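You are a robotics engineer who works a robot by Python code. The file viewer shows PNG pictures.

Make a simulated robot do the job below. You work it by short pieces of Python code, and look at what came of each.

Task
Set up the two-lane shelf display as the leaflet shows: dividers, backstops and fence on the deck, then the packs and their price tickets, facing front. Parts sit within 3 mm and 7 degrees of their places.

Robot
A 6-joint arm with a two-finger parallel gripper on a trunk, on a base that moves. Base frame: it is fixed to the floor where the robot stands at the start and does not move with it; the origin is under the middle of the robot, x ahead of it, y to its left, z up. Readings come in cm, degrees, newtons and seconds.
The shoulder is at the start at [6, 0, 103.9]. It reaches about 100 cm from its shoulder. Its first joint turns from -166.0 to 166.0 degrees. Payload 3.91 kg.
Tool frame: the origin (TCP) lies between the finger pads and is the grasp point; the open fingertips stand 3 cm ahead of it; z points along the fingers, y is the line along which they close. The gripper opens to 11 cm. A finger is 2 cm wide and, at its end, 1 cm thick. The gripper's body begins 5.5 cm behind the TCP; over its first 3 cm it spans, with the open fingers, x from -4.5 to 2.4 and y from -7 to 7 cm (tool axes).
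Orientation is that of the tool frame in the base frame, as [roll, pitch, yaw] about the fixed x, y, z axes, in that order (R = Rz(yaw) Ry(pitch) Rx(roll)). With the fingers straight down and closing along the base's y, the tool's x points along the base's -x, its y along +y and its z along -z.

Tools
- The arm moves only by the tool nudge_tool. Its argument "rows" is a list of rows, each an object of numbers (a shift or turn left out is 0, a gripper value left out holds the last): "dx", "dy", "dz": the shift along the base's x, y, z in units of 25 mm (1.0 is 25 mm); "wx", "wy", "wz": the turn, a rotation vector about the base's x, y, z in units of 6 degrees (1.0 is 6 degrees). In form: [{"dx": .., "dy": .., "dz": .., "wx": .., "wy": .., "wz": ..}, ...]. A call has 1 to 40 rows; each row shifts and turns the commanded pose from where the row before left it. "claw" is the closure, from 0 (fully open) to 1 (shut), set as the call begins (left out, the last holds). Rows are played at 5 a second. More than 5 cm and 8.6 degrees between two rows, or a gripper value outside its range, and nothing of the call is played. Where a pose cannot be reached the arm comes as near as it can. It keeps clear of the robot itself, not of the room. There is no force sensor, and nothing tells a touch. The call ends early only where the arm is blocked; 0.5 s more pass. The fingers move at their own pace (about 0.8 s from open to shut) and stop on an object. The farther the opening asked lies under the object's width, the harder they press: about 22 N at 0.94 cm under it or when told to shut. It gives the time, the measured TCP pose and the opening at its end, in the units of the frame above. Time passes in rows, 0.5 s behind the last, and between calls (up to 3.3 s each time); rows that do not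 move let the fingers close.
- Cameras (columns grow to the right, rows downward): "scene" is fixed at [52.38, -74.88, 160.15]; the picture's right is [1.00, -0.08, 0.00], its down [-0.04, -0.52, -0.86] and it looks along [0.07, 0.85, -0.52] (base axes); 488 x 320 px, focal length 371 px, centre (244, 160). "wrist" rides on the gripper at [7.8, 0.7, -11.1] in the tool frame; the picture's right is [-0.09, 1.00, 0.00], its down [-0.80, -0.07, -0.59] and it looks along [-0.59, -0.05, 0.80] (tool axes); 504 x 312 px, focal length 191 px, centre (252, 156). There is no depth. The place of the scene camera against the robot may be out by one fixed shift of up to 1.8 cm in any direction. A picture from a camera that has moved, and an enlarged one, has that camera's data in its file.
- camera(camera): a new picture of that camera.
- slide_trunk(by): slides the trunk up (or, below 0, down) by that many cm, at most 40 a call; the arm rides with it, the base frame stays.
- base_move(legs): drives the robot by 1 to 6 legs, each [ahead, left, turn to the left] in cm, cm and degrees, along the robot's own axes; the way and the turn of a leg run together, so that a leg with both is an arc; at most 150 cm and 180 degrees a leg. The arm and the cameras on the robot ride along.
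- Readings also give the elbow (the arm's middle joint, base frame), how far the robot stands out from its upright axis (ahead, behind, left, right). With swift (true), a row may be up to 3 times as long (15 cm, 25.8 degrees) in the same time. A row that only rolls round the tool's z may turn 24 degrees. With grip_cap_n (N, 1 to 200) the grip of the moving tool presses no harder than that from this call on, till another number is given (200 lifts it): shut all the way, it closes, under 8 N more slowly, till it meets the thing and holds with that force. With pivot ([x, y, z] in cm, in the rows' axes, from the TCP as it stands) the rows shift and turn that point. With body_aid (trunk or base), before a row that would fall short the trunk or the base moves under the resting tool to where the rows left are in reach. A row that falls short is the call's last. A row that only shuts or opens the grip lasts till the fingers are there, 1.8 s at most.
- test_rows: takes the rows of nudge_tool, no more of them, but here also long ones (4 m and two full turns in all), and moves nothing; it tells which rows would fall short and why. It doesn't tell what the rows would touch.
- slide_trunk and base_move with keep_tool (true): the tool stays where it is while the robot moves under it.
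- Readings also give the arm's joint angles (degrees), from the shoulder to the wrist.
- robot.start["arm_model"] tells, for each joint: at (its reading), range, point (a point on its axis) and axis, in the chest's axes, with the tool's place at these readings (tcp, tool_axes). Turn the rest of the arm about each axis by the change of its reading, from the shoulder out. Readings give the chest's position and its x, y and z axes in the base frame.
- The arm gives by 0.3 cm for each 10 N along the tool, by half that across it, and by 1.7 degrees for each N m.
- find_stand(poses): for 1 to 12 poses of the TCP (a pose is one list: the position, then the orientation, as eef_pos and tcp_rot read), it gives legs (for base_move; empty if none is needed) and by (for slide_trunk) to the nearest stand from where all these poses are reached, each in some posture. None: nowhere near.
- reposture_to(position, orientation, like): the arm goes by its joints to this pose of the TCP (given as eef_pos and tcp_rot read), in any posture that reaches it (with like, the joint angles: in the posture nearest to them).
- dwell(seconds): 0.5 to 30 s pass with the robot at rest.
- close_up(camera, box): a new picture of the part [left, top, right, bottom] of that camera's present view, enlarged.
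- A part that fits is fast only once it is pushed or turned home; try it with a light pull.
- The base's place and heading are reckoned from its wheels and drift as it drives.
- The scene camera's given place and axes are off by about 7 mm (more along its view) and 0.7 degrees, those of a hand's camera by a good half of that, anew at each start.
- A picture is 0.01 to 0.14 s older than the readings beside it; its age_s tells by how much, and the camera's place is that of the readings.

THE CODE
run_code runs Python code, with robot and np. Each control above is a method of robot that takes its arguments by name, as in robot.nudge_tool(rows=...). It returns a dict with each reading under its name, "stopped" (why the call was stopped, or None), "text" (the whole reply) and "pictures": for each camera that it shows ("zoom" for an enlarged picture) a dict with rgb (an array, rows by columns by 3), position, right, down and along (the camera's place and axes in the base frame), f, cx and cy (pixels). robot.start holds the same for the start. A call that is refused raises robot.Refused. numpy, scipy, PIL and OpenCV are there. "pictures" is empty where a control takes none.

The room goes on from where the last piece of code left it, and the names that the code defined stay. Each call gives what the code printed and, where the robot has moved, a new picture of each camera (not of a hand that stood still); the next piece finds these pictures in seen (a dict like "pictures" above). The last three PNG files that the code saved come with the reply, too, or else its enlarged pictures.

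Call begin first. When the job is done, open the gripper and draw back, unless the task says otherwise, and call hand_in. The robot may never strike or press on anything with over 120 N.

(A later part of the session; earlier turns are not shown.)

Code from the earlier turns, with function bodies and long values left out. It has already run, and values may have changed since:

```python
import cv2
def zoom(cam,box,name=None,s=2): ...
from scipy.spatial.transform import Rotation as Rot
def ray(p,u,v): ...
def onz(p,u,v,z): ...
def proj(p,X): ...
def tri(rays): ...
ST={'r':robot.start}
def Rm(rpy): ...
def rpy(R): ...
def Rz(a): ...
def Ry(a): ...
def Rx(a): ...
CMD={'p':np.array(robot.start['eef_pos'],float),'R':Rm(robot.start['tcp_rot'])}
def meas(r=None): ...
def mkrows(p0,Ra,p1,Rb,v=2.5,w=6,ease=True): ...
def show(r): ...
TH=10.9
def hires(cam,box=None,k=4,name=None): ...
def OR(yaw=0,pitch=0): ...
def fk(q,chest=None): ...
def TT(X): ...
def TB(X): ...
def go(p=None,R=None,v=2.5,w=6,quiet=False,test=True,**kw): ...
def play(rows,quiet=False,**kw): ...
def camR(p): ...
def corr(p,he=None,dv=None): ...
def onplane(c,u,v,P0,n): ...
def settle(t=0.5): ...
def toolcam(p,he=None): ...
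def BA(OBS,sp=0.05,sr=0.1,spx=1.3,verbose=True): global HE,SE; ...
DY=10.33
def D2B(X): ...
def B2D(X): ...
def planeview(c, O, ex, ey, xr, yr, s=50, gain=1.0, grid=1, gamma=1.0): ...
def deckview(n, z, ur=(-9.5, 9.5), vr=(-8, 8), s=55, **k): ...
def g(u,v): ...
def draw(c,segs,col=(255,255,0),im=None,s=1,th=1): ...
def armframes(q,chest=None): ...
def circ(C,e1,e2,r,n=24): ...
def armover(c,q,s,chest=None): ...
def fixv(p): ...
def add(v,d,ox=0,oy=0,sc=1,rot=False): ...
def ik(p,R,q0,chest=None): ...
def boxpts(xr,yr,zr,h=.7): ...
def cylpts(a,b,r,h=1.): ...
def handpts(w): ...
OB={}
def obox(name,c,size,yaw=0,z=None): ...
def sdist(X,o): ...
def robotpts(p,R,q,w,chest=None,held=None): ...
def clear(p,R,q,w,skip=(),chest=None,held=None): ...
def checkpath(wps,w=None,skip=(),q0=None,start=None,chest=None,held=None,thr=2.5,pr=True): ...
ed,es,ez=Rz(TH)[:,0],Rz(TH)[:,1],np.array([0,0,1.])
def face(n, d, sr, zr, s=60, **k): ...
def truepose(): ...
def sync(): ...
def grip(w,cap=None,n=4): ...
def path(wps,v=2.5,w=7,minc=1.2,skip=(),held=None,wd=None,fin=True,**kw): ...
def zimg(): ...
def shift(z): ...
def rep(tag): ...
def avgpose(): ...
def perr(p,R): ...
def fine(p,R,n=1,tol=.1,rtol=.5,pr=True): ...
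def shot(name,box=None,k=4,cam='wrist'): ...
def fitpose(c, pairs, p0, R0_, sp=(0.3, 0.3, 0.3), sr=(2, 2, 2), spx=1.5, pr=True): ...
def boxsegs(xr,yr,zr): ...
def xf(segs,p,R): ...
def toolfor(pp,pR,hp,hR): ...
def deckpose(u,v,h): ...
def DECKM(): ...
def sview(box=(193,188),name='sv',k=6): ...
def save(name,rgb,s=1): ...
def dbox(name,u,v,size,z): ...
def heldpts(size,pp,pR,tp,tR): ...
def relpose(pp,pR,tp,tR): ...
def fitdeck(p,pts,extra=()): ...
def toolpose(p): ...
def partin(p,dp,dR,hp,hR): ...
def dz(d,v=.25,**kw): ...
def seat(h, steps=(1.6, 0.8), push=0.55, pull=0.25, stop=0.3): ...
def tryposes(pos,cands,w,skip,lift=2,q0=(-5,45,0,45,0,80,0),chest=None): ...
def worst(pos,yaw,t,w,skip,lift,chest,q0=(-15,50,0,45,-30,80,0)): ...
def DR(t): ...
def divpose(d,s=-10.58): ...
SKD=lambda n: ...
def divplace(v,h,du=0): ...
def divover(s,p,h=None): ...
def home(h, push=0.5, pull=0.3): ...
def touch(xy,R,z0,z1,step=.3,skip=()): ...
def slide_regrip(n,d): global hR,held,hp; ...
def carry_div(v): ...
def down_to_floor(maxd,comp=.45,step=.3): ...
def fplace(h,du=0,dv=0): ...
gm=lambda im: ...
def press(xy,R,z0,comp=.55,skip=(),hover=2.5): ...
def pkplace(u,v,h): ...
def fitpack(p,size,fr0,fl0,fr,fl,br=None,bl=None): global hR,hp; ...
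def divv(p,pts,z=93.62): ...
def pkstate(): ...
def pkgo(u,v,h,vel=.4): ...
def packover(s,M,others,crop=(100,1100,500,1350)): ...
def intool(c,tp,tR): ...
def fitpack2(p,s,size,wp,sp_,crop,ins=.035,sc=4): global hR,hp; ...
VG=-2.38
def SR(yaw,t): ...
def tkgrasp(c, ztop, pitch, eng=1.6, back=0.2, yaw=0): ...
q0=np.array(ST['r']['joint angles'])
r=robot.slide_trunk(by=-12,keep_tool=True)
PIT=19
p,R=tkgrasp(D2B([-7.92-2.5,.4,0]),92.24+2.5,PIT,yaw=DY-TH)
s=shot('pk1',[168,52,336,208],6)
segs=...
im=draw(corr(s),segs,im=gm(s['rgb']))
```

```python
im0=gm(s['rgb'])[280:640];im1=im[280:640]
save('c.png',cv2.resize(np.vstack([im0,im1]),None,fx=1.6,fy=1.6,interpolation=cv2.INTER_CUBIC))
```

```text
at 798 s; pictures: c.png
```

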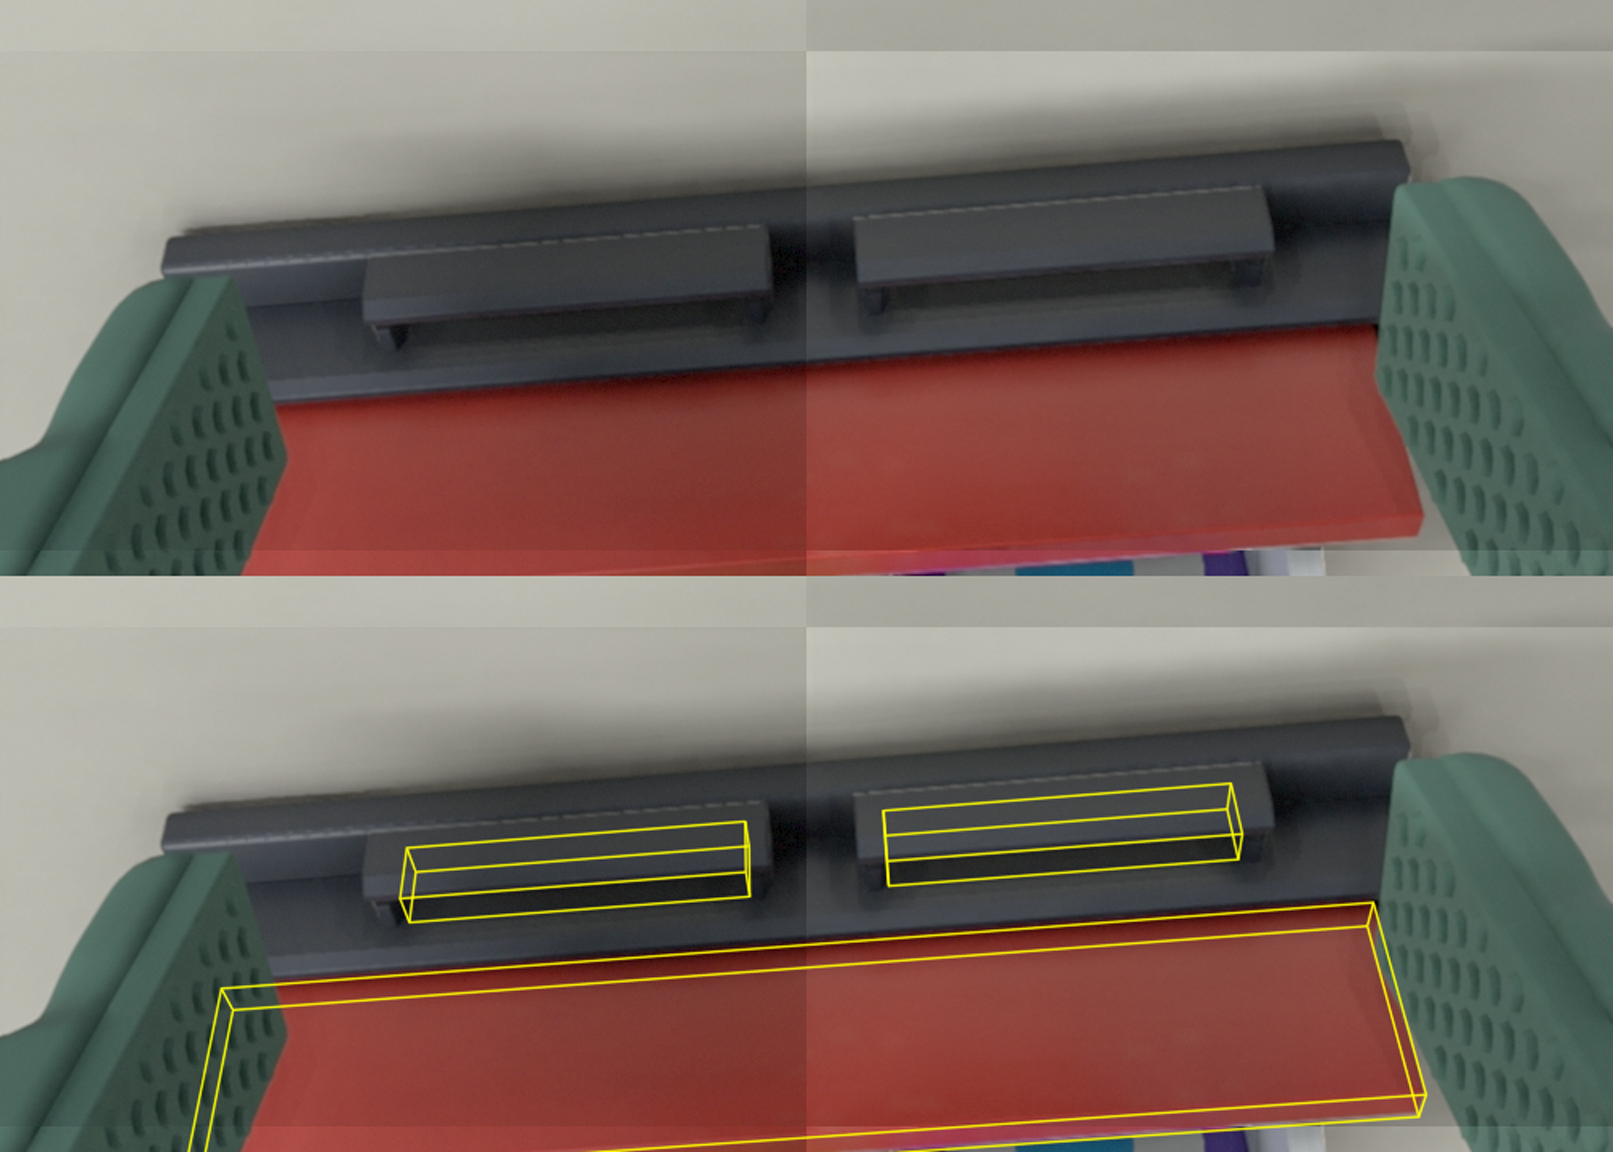

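```python
grip(5.6,n=6)
pg,Rg=tkgrasp(TB([70.93,-26.1,0]),92.03,PIT)
p0=CMD['p'].copy();R_=CMD['R']
w1=np.r_[p0[:2]-ed[:2]*1,105];w2=TB([52,-26.1,104]);w3=TB([62,-26.1,99]);w4=pg-ed*3+[0,0,.8]
path([(w1,R_),(w2,Rg),(w3,Rg),(w4,Rg)],v=2.2,w=5,minc=1.2)
s=shot('tg1',[168,52,336,208],6)
TK=boxsegs((-.15,.15),(-1.9,1.9),(0,3.4))
segs=xf(TK,TB([70.93,-26.1,88.63]),Rz(TH))+xf(TK,TB([70.93,-33.1,88.63]),Rz(TH))
im=draw(corr(s),segs,im=gm(s['rgb']))
save('d.png',cv2.resize(np.vstack([gm(s['rgb'])[300:760],im[300:760]]),None,fx=1.4,fy=1.4,interpolation=cv2.INTER_CUBIC))
s2=sview((275,240),'tg1s')
im=draw(corr(s2),segs,s=2,im=gm(cv2.resize(s2['rgb'],None,fx=2,fy=2,interpolation=cv2.INTER_CUBIC)))
save('e.png',np.vstack([gm(cv2.resize(s2['rgb'],None,fx=2,fy=2,interpolation=cv2.INTER_CUBIC)),im]))
```

```text
width 5.55
q end [  7.89  42.43   0.    60.72   7.09  59.02 -21.48] | min|q5| 47.6 | limit margin 40.8
  close: [('fingers', 'tray', 2.3, 3, 1.0)]
fine 1 err(table) [ 0.01  0.05 -0.  ] [0.07 0.04 0.02]
t 810.4 pos [70.07, -13.02, 93.67] rot [179.9, 18.9, -169.1] w 5.55 q [7.7, 42.1, 0.0, 61.1, 7.0, 58.9, -21.3] stop None
at 810 s; pictures: scene, wrist, d.png, e.png
```

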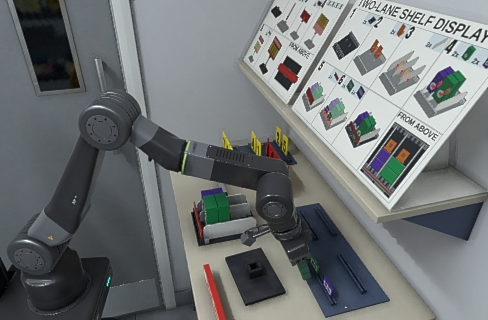

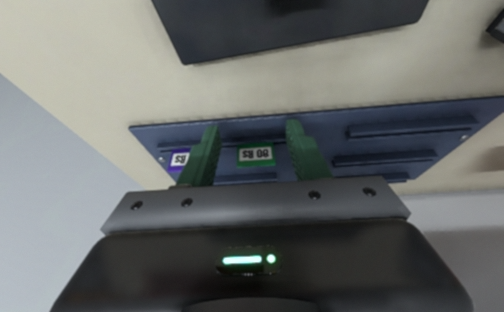

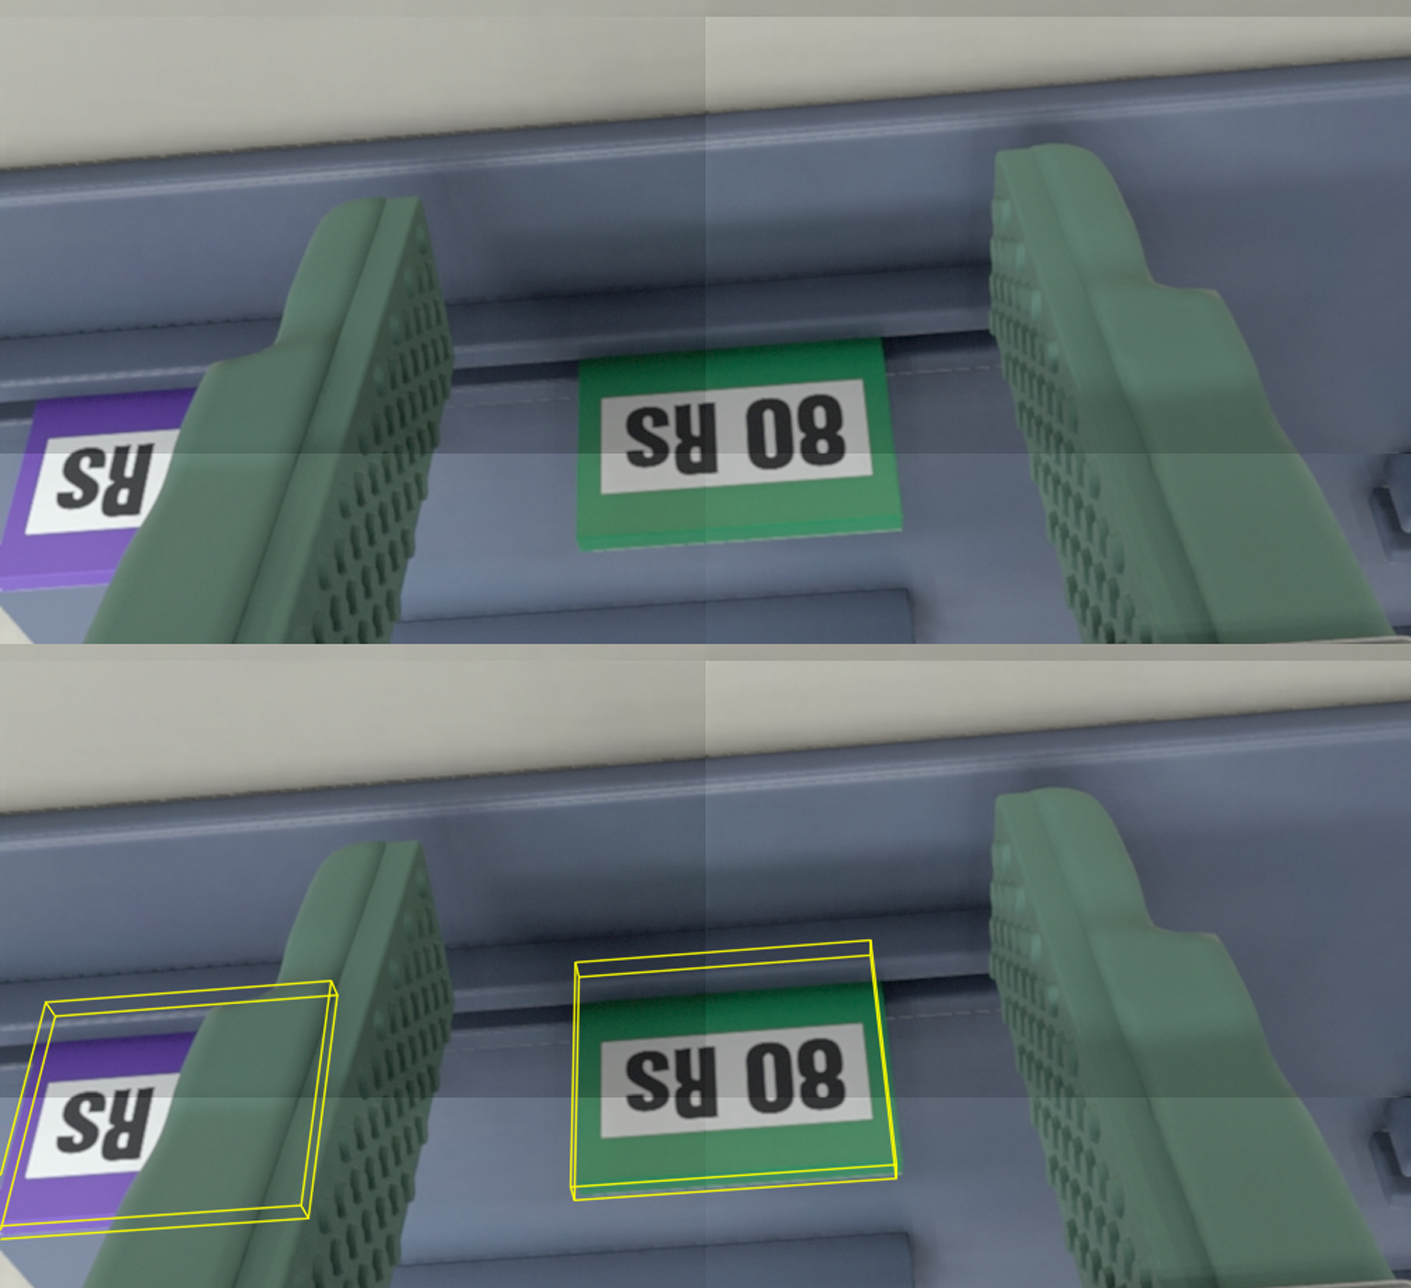

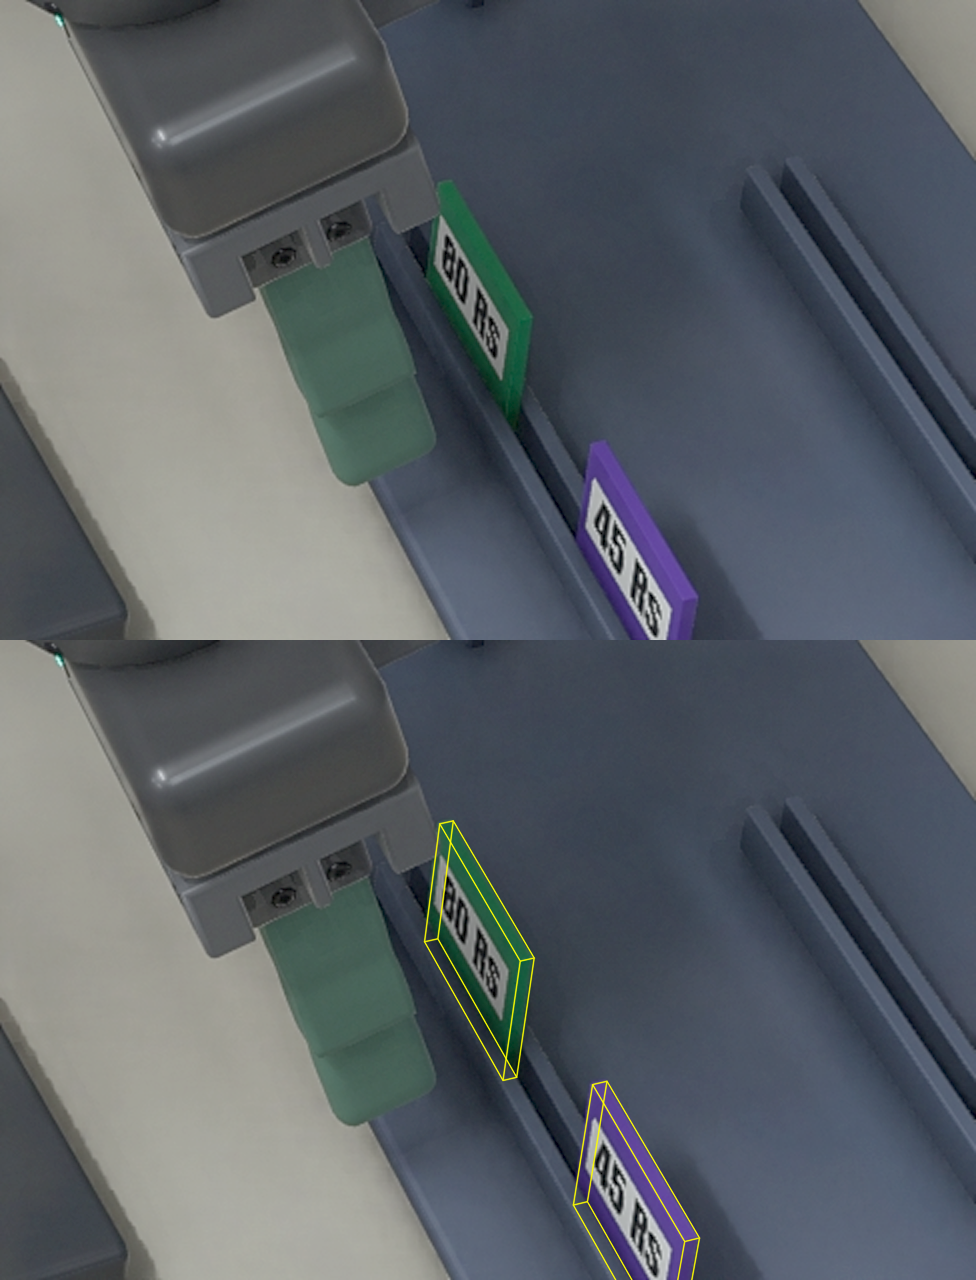

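```python
pg,Rg=tkgrasp(TB([70.9,-26.04-.04,0]),92.03,PIT,eng=1.65,back=.2)
path([(pg-ed*1.5,Rg),(pg,Rg)],v=.8,minc=.45,skip=(('fingers','TG'),))
grip(4.5,n=6);settle()
def tkviews(name,pose,sbox,rows=(380,800)):
    s=shot(name,[168,52,336,208],6);tp,tR=avgpose();w=ST['r']['grip_width']
    segs=xf(TK,*pose)
    F=xf(boxsegs((-1,1),(w/2+.04,w/2+.041),(0,3))+boxsegs((-1,1),(-w/2+.04,-w/2+.039),(0,3)),tp,tR)
    a=gm(s['rgb']);im=draw(corr(s),F,col=(0,255,255),im=draw(corr(s),segs,im=a.copy()))
    save(name+'_w.png',cv2.resize(np.hstack([a[rows[0]:rows[1],250:780],im[rows[0]:rows[1],250:780]]),None,fx=1.7,fy=1.7,interpolation=cv2.INTER_CUBIC))
    s2=sview(sbox,name+'s');a=gm(cv2.resize(s2['rgb'],None,fx=3,fy=3,interpolation=cv2.INTER_CUBIC))
    im=draw(corr(s2),F,s=3,col=(0,255,255),im=draw(corr(s2),segs,s=3,im=a.copy()))
    save(name+'_s.png',np.hstack([a[200:800,400:1100],im[200:800,400:1100]]))
tkviews('tg2',(TB([70.9,-26.04,88.63]),Rz(TH)),(275,240))
```

```text
q end [  6.9   46.15   0.    55.74   6.65  60.16 -20.19] | min|q5| 58.8 | limit margin 53.7
  close: [('fingers', 'railT', 0.7, 1, 1.0), ('fingers', 'tray', 1.1, 0, 1.0), ('fingers', 'TP', 1.2, 1, 1.0), ('fingers', 'table', 1.8, 0, 1.0)]
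fine 1 err(table) [-0.12 -0.    0.08] [0.09 0.05 0.07]
t 813.9 pos [72.92, -12.6, 92.93] rot [179.9, 18.9, -169.1] w 5.55 q [6.8, 45.9, 0.0, 55.9, 6.6, 60.3, -20.1] stop None
width 4.44
at 816 s; pictures: scene, wrist, tg2_w.png, tg2_s.png
```

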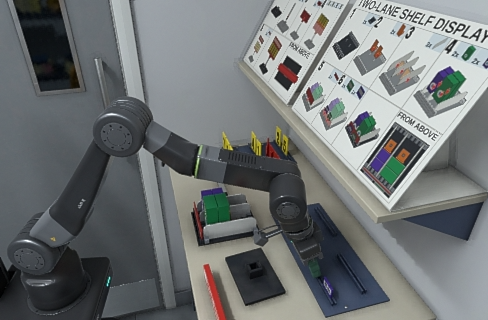

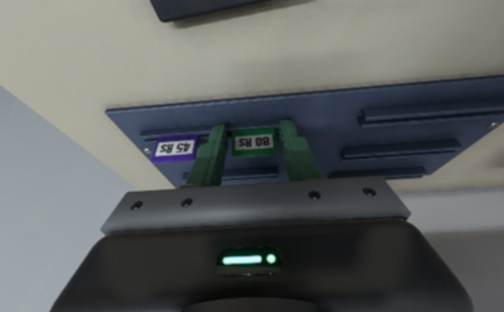

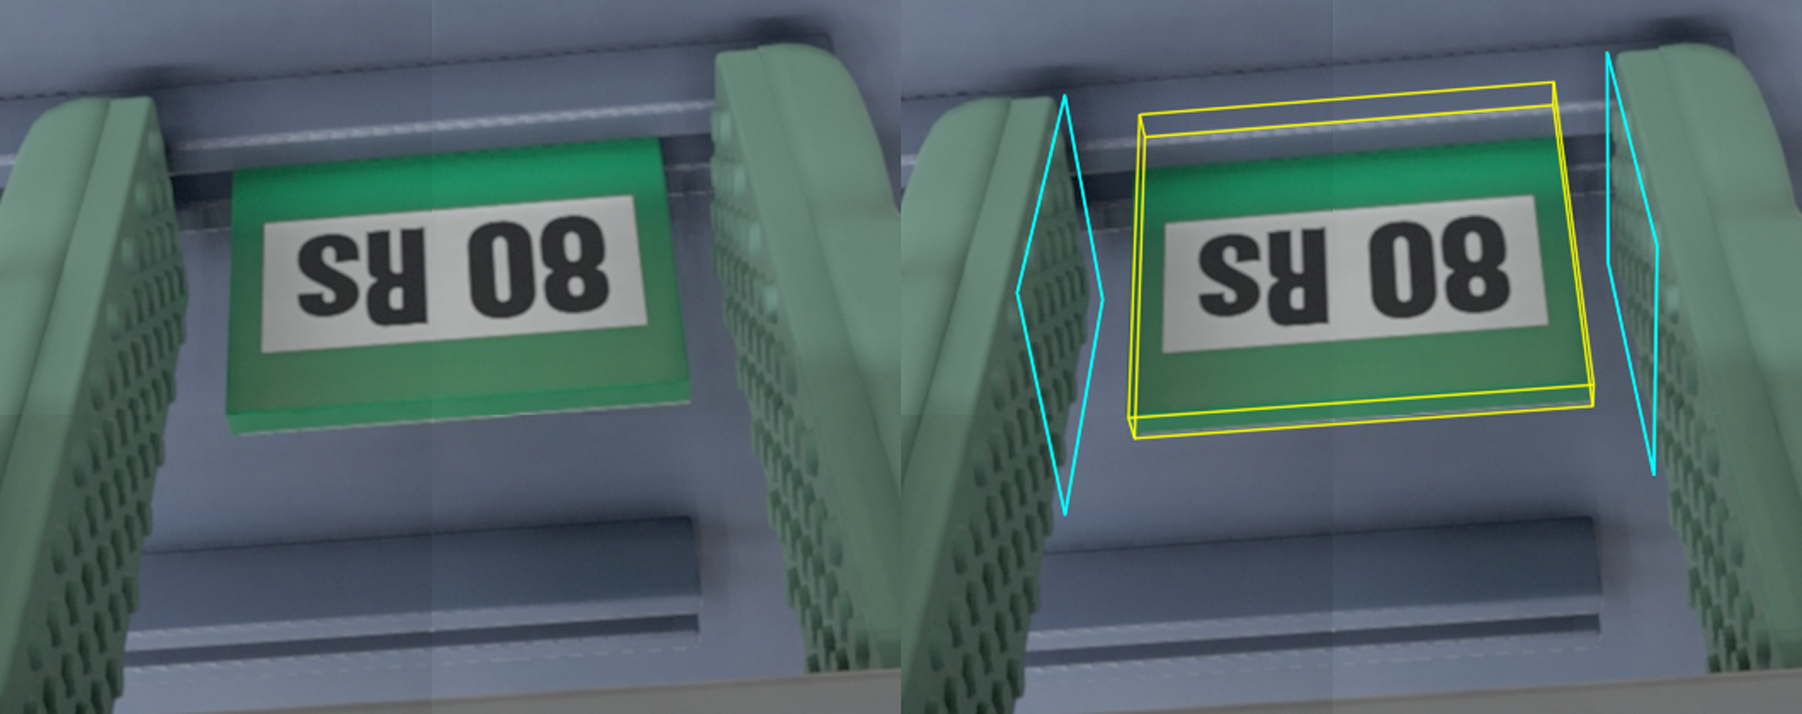

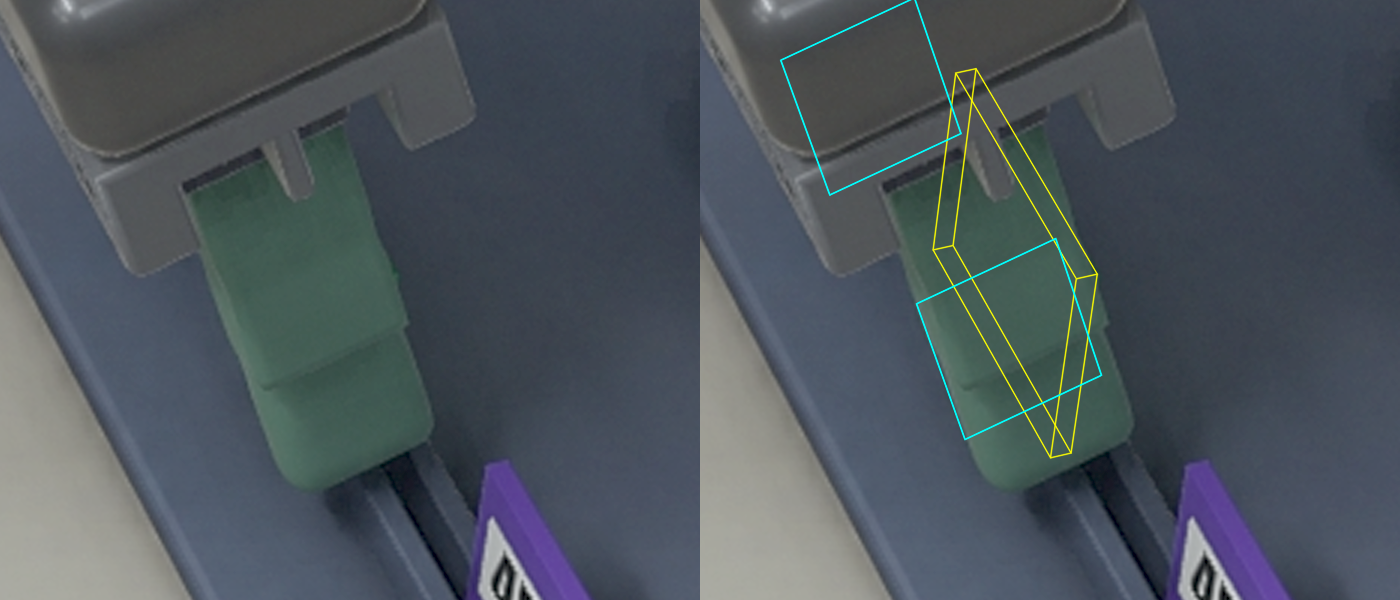

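```python
fine(pg,Rg,n=2,tol=.06)
tp,tR=avgpose();print('corner',TT(tp+tR@[-1,0,3]))
r=grip(0,cap=12,n=10);settle()
tp,tR=avgpose();print('corner',TT(tp+tR@[-1,0,3]))
tkviews('tg3',(TB([70.9,-26.04,88.63]),Rz(TH)),(275,240))
```

```text
fine 2 err(table) [ 0.06  0.03 -0.17] [0.11 0.13 0.08]
corner [ 71.3  -26.04  90.2 ]
width 3.72
corner [ 71.26 -26.02  90.31]
at 821 s; pictures: scene, wrist, tg3_w.png, tg3_s.png
```

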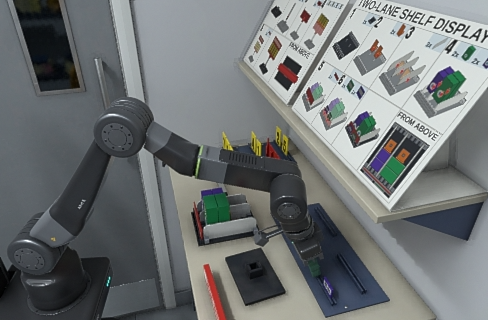

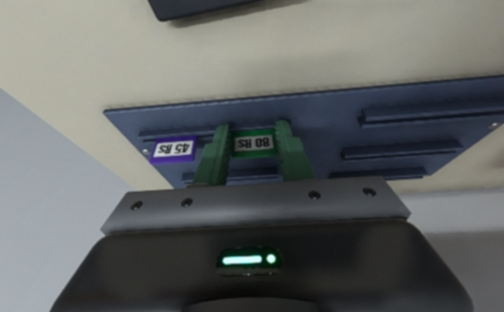

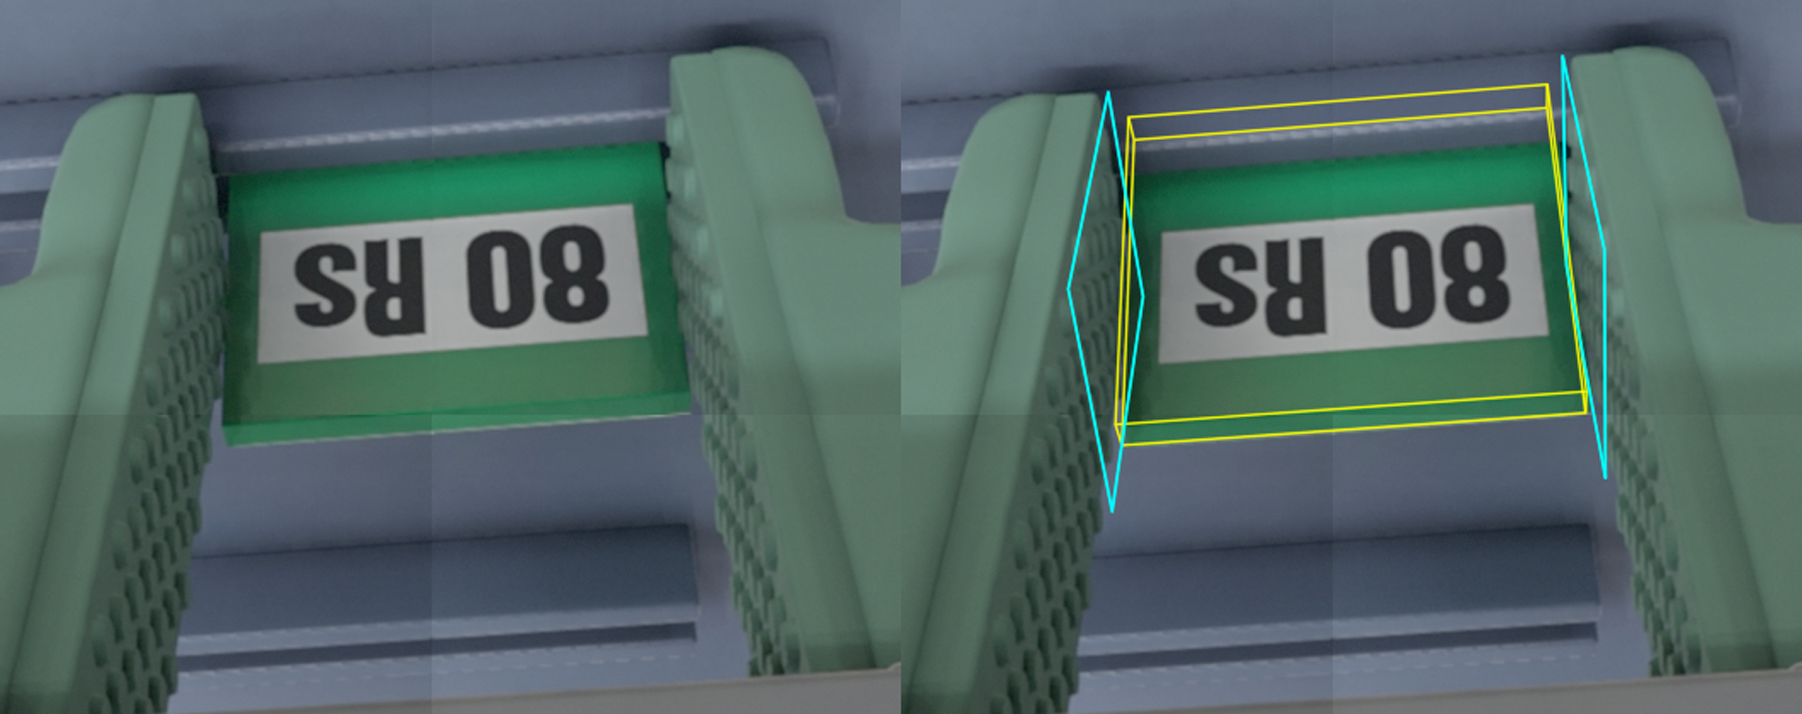

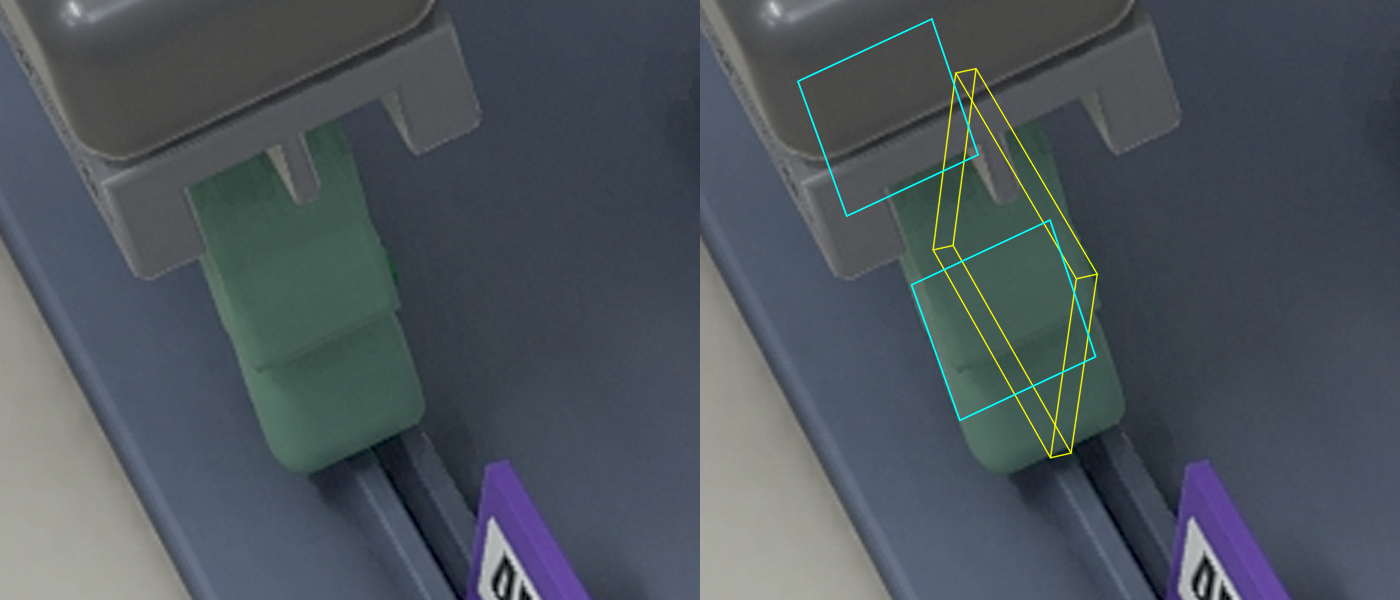

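```python
tp,tR=avgpose()
hp,hR=relpose(TB([70.9,-26.0,88.63]),Rz(TH),tp-[0,0,.04],tR);print(hp,Rot.from_matrix(hR).as_rotvec(degrees=True))
HELD=hp+boxpts((-.15,.15),(-1.9,1.9),(0,3.4),.3)@hR.T
del OB['TG']
p0=CMD['p'].copy()
path([(p0+[0,0,1.25],Rg)],v=.5,minc=.45,fin=False)
print(perr(CMD['p'],Rg))
s=shot('tg4',[210,104,294,156],6)
save('tg4.png',gm(s['rgb']),2)
```

```text
[-0.13  0.02  4.44] [   0.03 -161.17   -0.07]
q end [  6.9   45.53   0.    54.77   6.55  61.73 -19.98] | min|q5| 60.9 | limit margin 52.8
  close: [('fingers', 'railT', 1.2, 0, 0.5), ('fingers', 'tray', 1.7, 0, 0.5), ('fore', 'shelf', 2.2, 0, 1.0), ('fingers', 'TP', 2.2, 0, 0.5), ('fingers', 'table', 2.4, 0, 0.5)]
t 823.0 pos [72.94, -12.46, 94.05] rot [180.0, 18.8, -169.1] w 3.72 q [6.8, 45.5, 0.0, 54.7, 6.5, 62.1, -19.9] stop None
(array([-0.04,  0.03,  0.01]), array([0.03, 0.22, 0.05]))
at 823 s; pictures: scene, wrist, tg4.png
```

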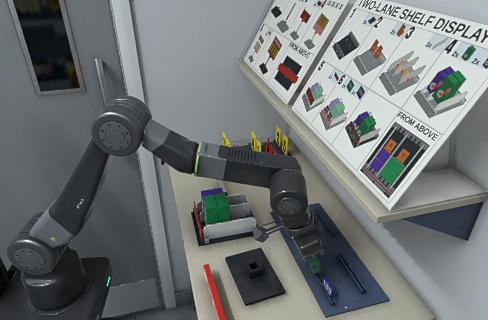

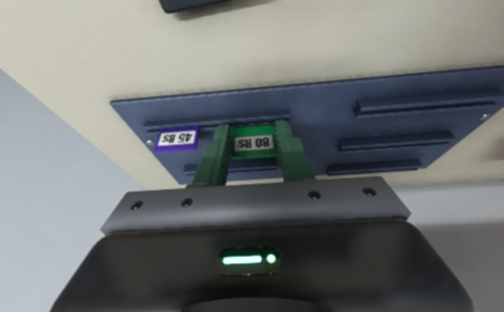

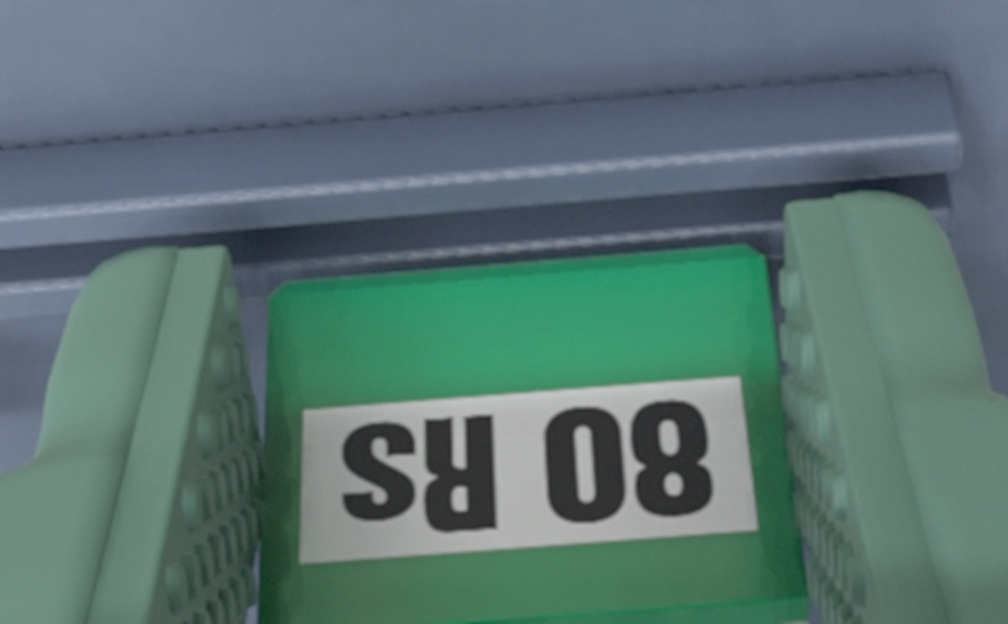

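```python
UT=-7.92
p0=CMD['p'].copy()
pa,Ra=pkplace(UT-2.0,-2.385,7)
pb,Rb=pkplace(UT-.7,-2.385,1.6)
wps=[(p0-ed*2+[0,0,.3],Rg),(TB([62,-26.1,100]),Rg),(TB([46,-20,101]),Rg),(pa,Ra),(pkplace(UT-1.5,-2.385,3)[0],Rb),(pb,Rb)]
path(wps,v=1.8,w=5,minc=.3,held=HELD)
pkstate()
POCK=boxsegs((-8.13,-7.72),(3.17-1.98,3.17+1.98),(0.21,1.0))+boxsegs((-8.13,-7.72),(-2.385-1.98,-2.385+1.98),(.21,1.0))+boxsegs((-7.43,-7.03),(-6.6,6.6),(1.54,4.21))
def tkplaceviews(name,rows=(330,760),sbox=(160,190)):
    s=shot(name,[168,52,336,208],6);tp,tR=avgpose();w=ST['r']['grip_width']
    segs=xf(TK,tp+tR@hp,tR@hR);P=xf(POCK,*deckpose(0,0,0))
    a=gm(s['rgb']);im=draw(corr(s),P,col=(0,255,255),im=draw(corr(s),segs,im=a.copy()))
    save(name+'_w.png',cv2.resize(np.hstack([a[rows[0]:rows[1],250:780],im[rows[0]:rows[1],250:780]]),None,fx=1.7,fy=1.7,interpolation=cv2.INTER_CUBIC))
    s2=sview(sbox,name+'s');a=gm(cv2.resize(s2['rgb'],None,fx=3,fy=3,interpolation=cv2.INTER_CUBIC))
    im=draw(corr(s2),P,s=3,col=(0,255,255),im=draw(corr(s2),segs,s=3,im=a.copy()))
    save(name+'_s.png',np.hstack([a[200:960,300:1000],im[200:960,300:1000]]))
tkplaceviews('tg5',sbox=(160,198))
```

```text
q end [-15.74   7.67   0.   110.53  -2.39  43.07   6.88] | min|q5| 43.1 | limit margin 41.5
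  close: [('held', 'deck', 0.3, 5, 1.0), ('held', 'railT', 0.8, 0, 0.5), ('fingers', 'FN', 0.8, 5, 1.0), ('held', 'FN', 1.0, 5, 1.0), ('held', 'tray', 1.5, 0, 0.5), ('fingers', 'DR', 1.6, 5, 1.0), ('fingers', 'DM', 1.6, 5, 1.0), ('fingers', 'deck', 1.8, 5, 1.0), ('held', 'DR', 2.1, 5, 1.0), ('held', 'DM', 2.1, 5, 1.0), ('held', 'table', 2.2, 0, 0.5), ('fingers', 'railT', 2.3, 0, 0.5), ('fingers', 'TP', 2.3, 0, 0.5), ('fingers', 'tray', 2.5, 0, 0.5)]
Traceback (most recent call last):
  File "code127", line 6, in <module>
    path(wps,v=1.8,w=5,minc=.3,held=HELD)
    ~~~~^^^^^^^^^^^^^^^^^^^^^^^^^^^^^^^^^
  File "code27", line 31, in path
    if m<minc: raise RuntimeError('too close %.2f'%m)
               ^^^^^^^^^^^^^^^^^^^^^^^^^^^^^^^^^^^^^^
RuntimeError: too close 0.30
at 823 s; pictures: none, as the robot has not moved
```

```python
path(wps,v=1.8,w=5,minc=.25,held=HELD)
pkstate()
POCK=boxsegs((-8.13,-7.72),(3.17-1.98,3.17+1.98),(0.21,1.0))+boxsegs((-8.13,-7.72),(-2.385-1.98,-2.385+1.98),(.21,1.0))+boxsegs((-7.43,-7.03),(-6.6,6.6),(1.54,4.21))
def tkplaceviews(name,rows=(330,760),sbox=(160,198)):
    s=shot(name,[168,52,336,208],6);tp,tR=avgpose();w=ST['r']['grip_width']
    segs=xf(TK,tp+tR@hp,tR@hR);P=xf(POCK,*deckpose(0,0,0))
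    a=gm(s['rgb']);im=draw(corr(s),P,col=(0,255,255),im=draw(corr(s),segs,im=a.copy()))
    save(name+'_w.png',cv2.resize(np.hstack([a[rows[0]:rows[1],250:780],im[rows[0]:rows[1],250:780]]),None,fx=1.7,fy=1.7,interpolation=cv2.INTER_CUBIC))
    s2=sview(sbox,name+'s');a=gm(cv2.resize(s2['rgb'],None,fx=3,fy=3,interpolation=cv2.INTER_CUBIC))
    im=draw(corr(s2),P,s=3,col=(0,255,255),im=draw(corr(s2),segs,s=3,im=a.copy()))
    save(name+'_s.png',np.hstack([a[200:960,300:1000],im[200:960,300:1000]]))
tkplaceviews('tg5')
```

```text
q end [-15.74   7.67   0.   110.53  -2.39  43.07   6.88] | min|q5| 43.1 | limit margin 41.5
  close: [('held', 'deck', 0.3, 5, 1.0), ('held', 'railT', 0.8, 0, 0.5), ('fingers', 'FN', 0.8, 5, 1.0), ('held', 'FN', 1.0, 5, 1.0), ('held', 'tray', 1.5, 0, 0.5), ('fingers', 'DR', 1.6, 5, 1.0), ('fingers', 'DM', 1.6, 5, 1.0), ('fingers', 'deck', 1.8, 5, 1.0), ('held', 'DR', 2.1, 5, 1.0), ('held', 'DM', 2.1, 5, 1.0), ('held', 'table', 2.2, 0, 0.5), ('fingers', 'railT', 2.3, 0, 0.5), ('fingers', 'TP', 2.3, 0, 0.5), ('fingers', 'tray', 2.5, 0, 0.5)]
fine 1 err(table) [0.02 0.02 0.08] [ 0.04 -0.04  0.06]
t 835.6 pos [43.53, 3.26, 94.7] rot [179.9, 18.8, -169.6] w 3.72 q [-15.8, 7.8, 0.0, 110.3, -2.4, 43.2, 6.9] stop None
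   pack at [-8.6  -2.36  1.68] turn [ 0.04 -0.04  0.06]
at 836 s; pictures: scene, wrist, tg5_w.png, tg5_s.png
```

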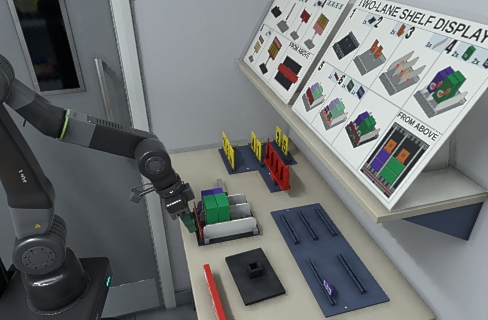

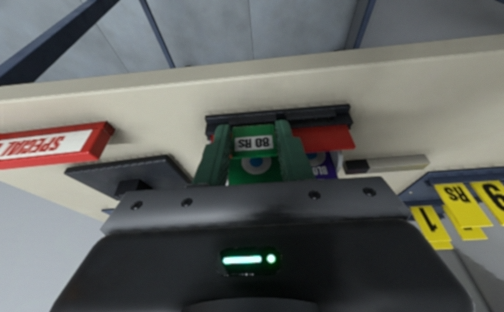

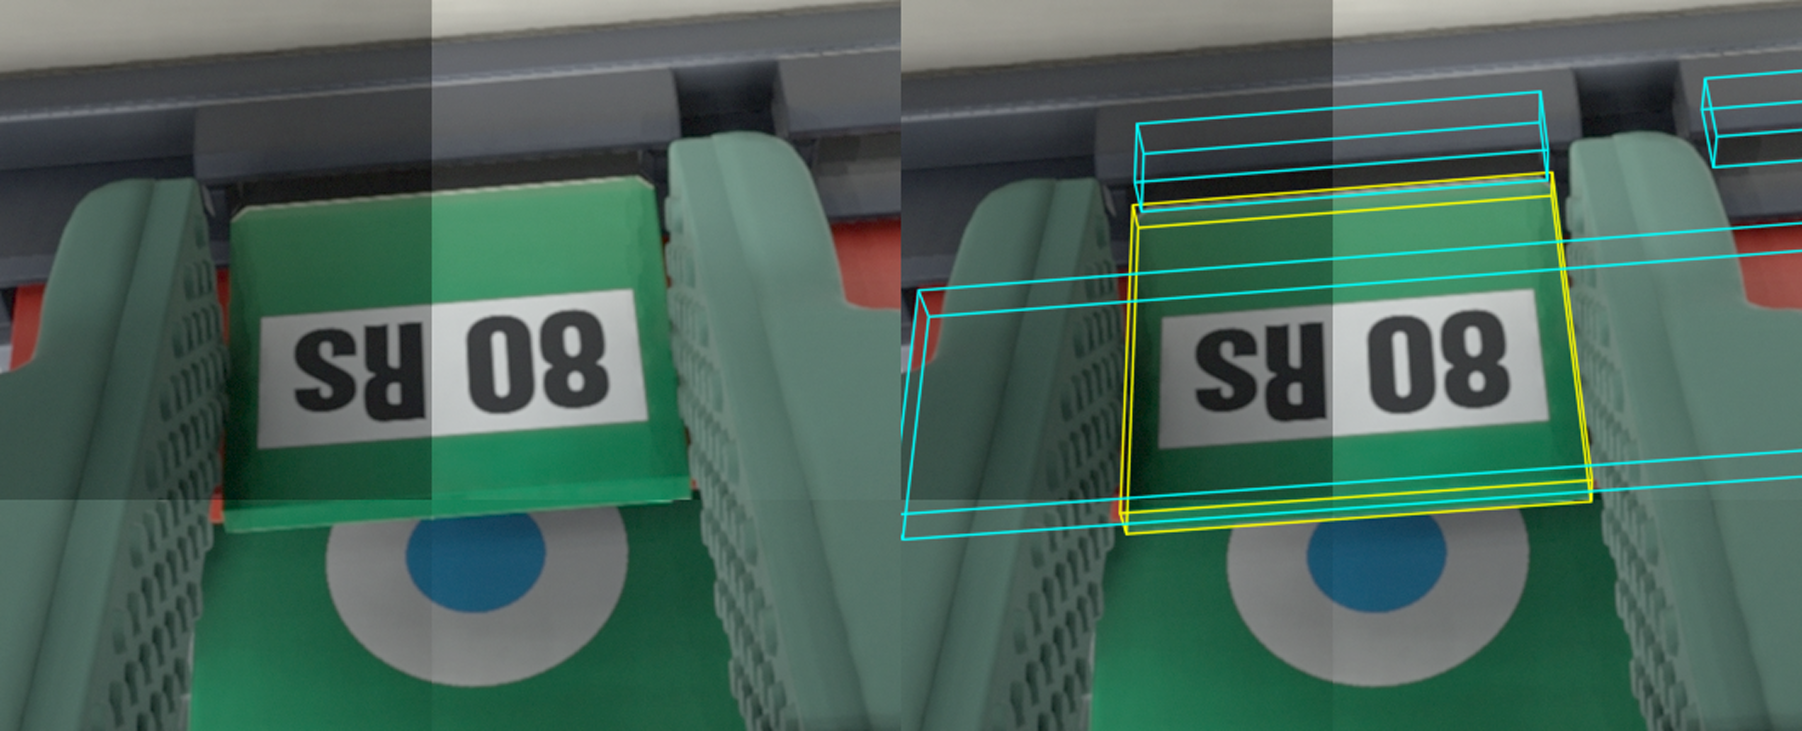

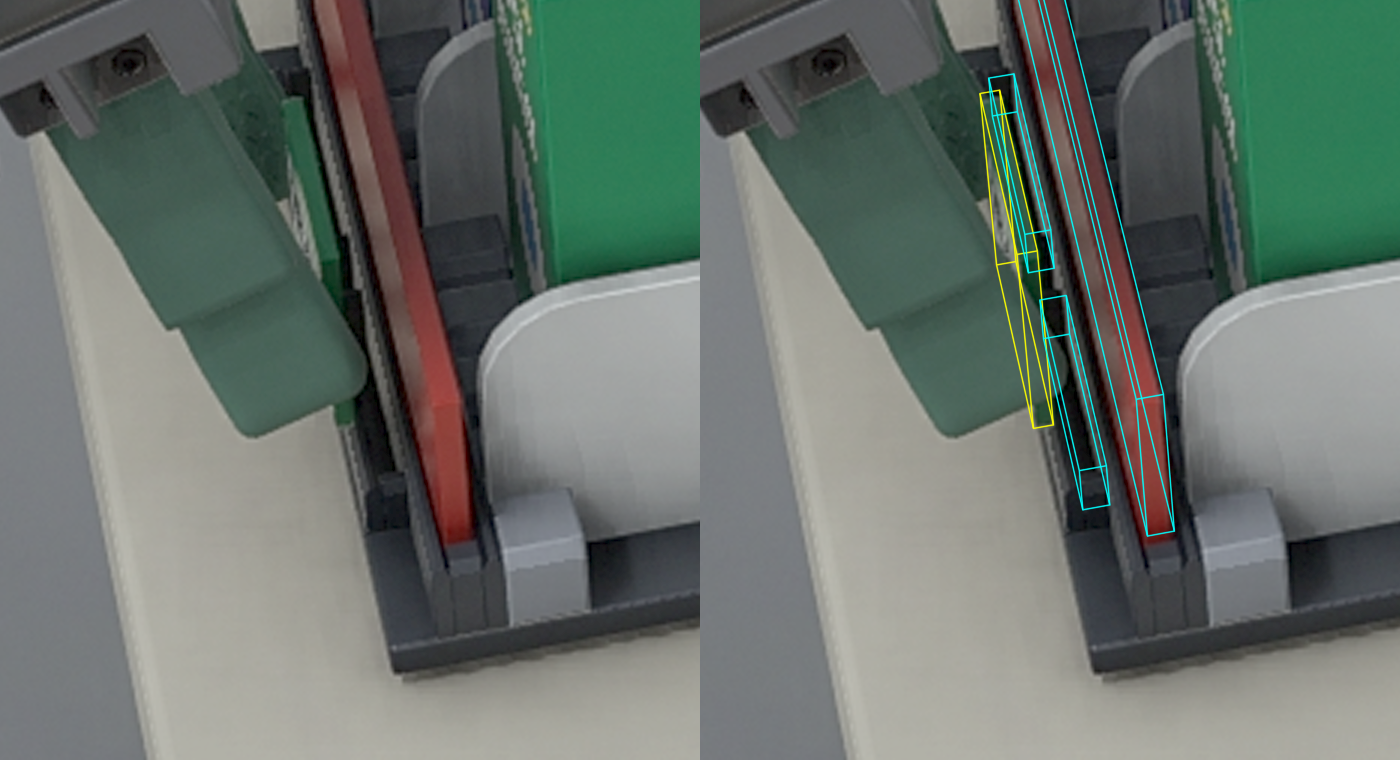

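```python
pkgo(-8.05,-2.385,1.5,.2);e=pkgo(-8.0,-2.385,1.0,.15);print(e)
tkplaceviews('tg6')
```

```text
pack at [-8.   -2.43  1.5 ] turn [ 0.08 -0.02  0.07]
   pack at [-7.98 -2.35  1.01] turn [ 0.02 -0.02  0.11]
[0.02 0.04 0.01]
at 839 s; pictures: scene, wrist, tg6_w.png, tg6_s.png
```

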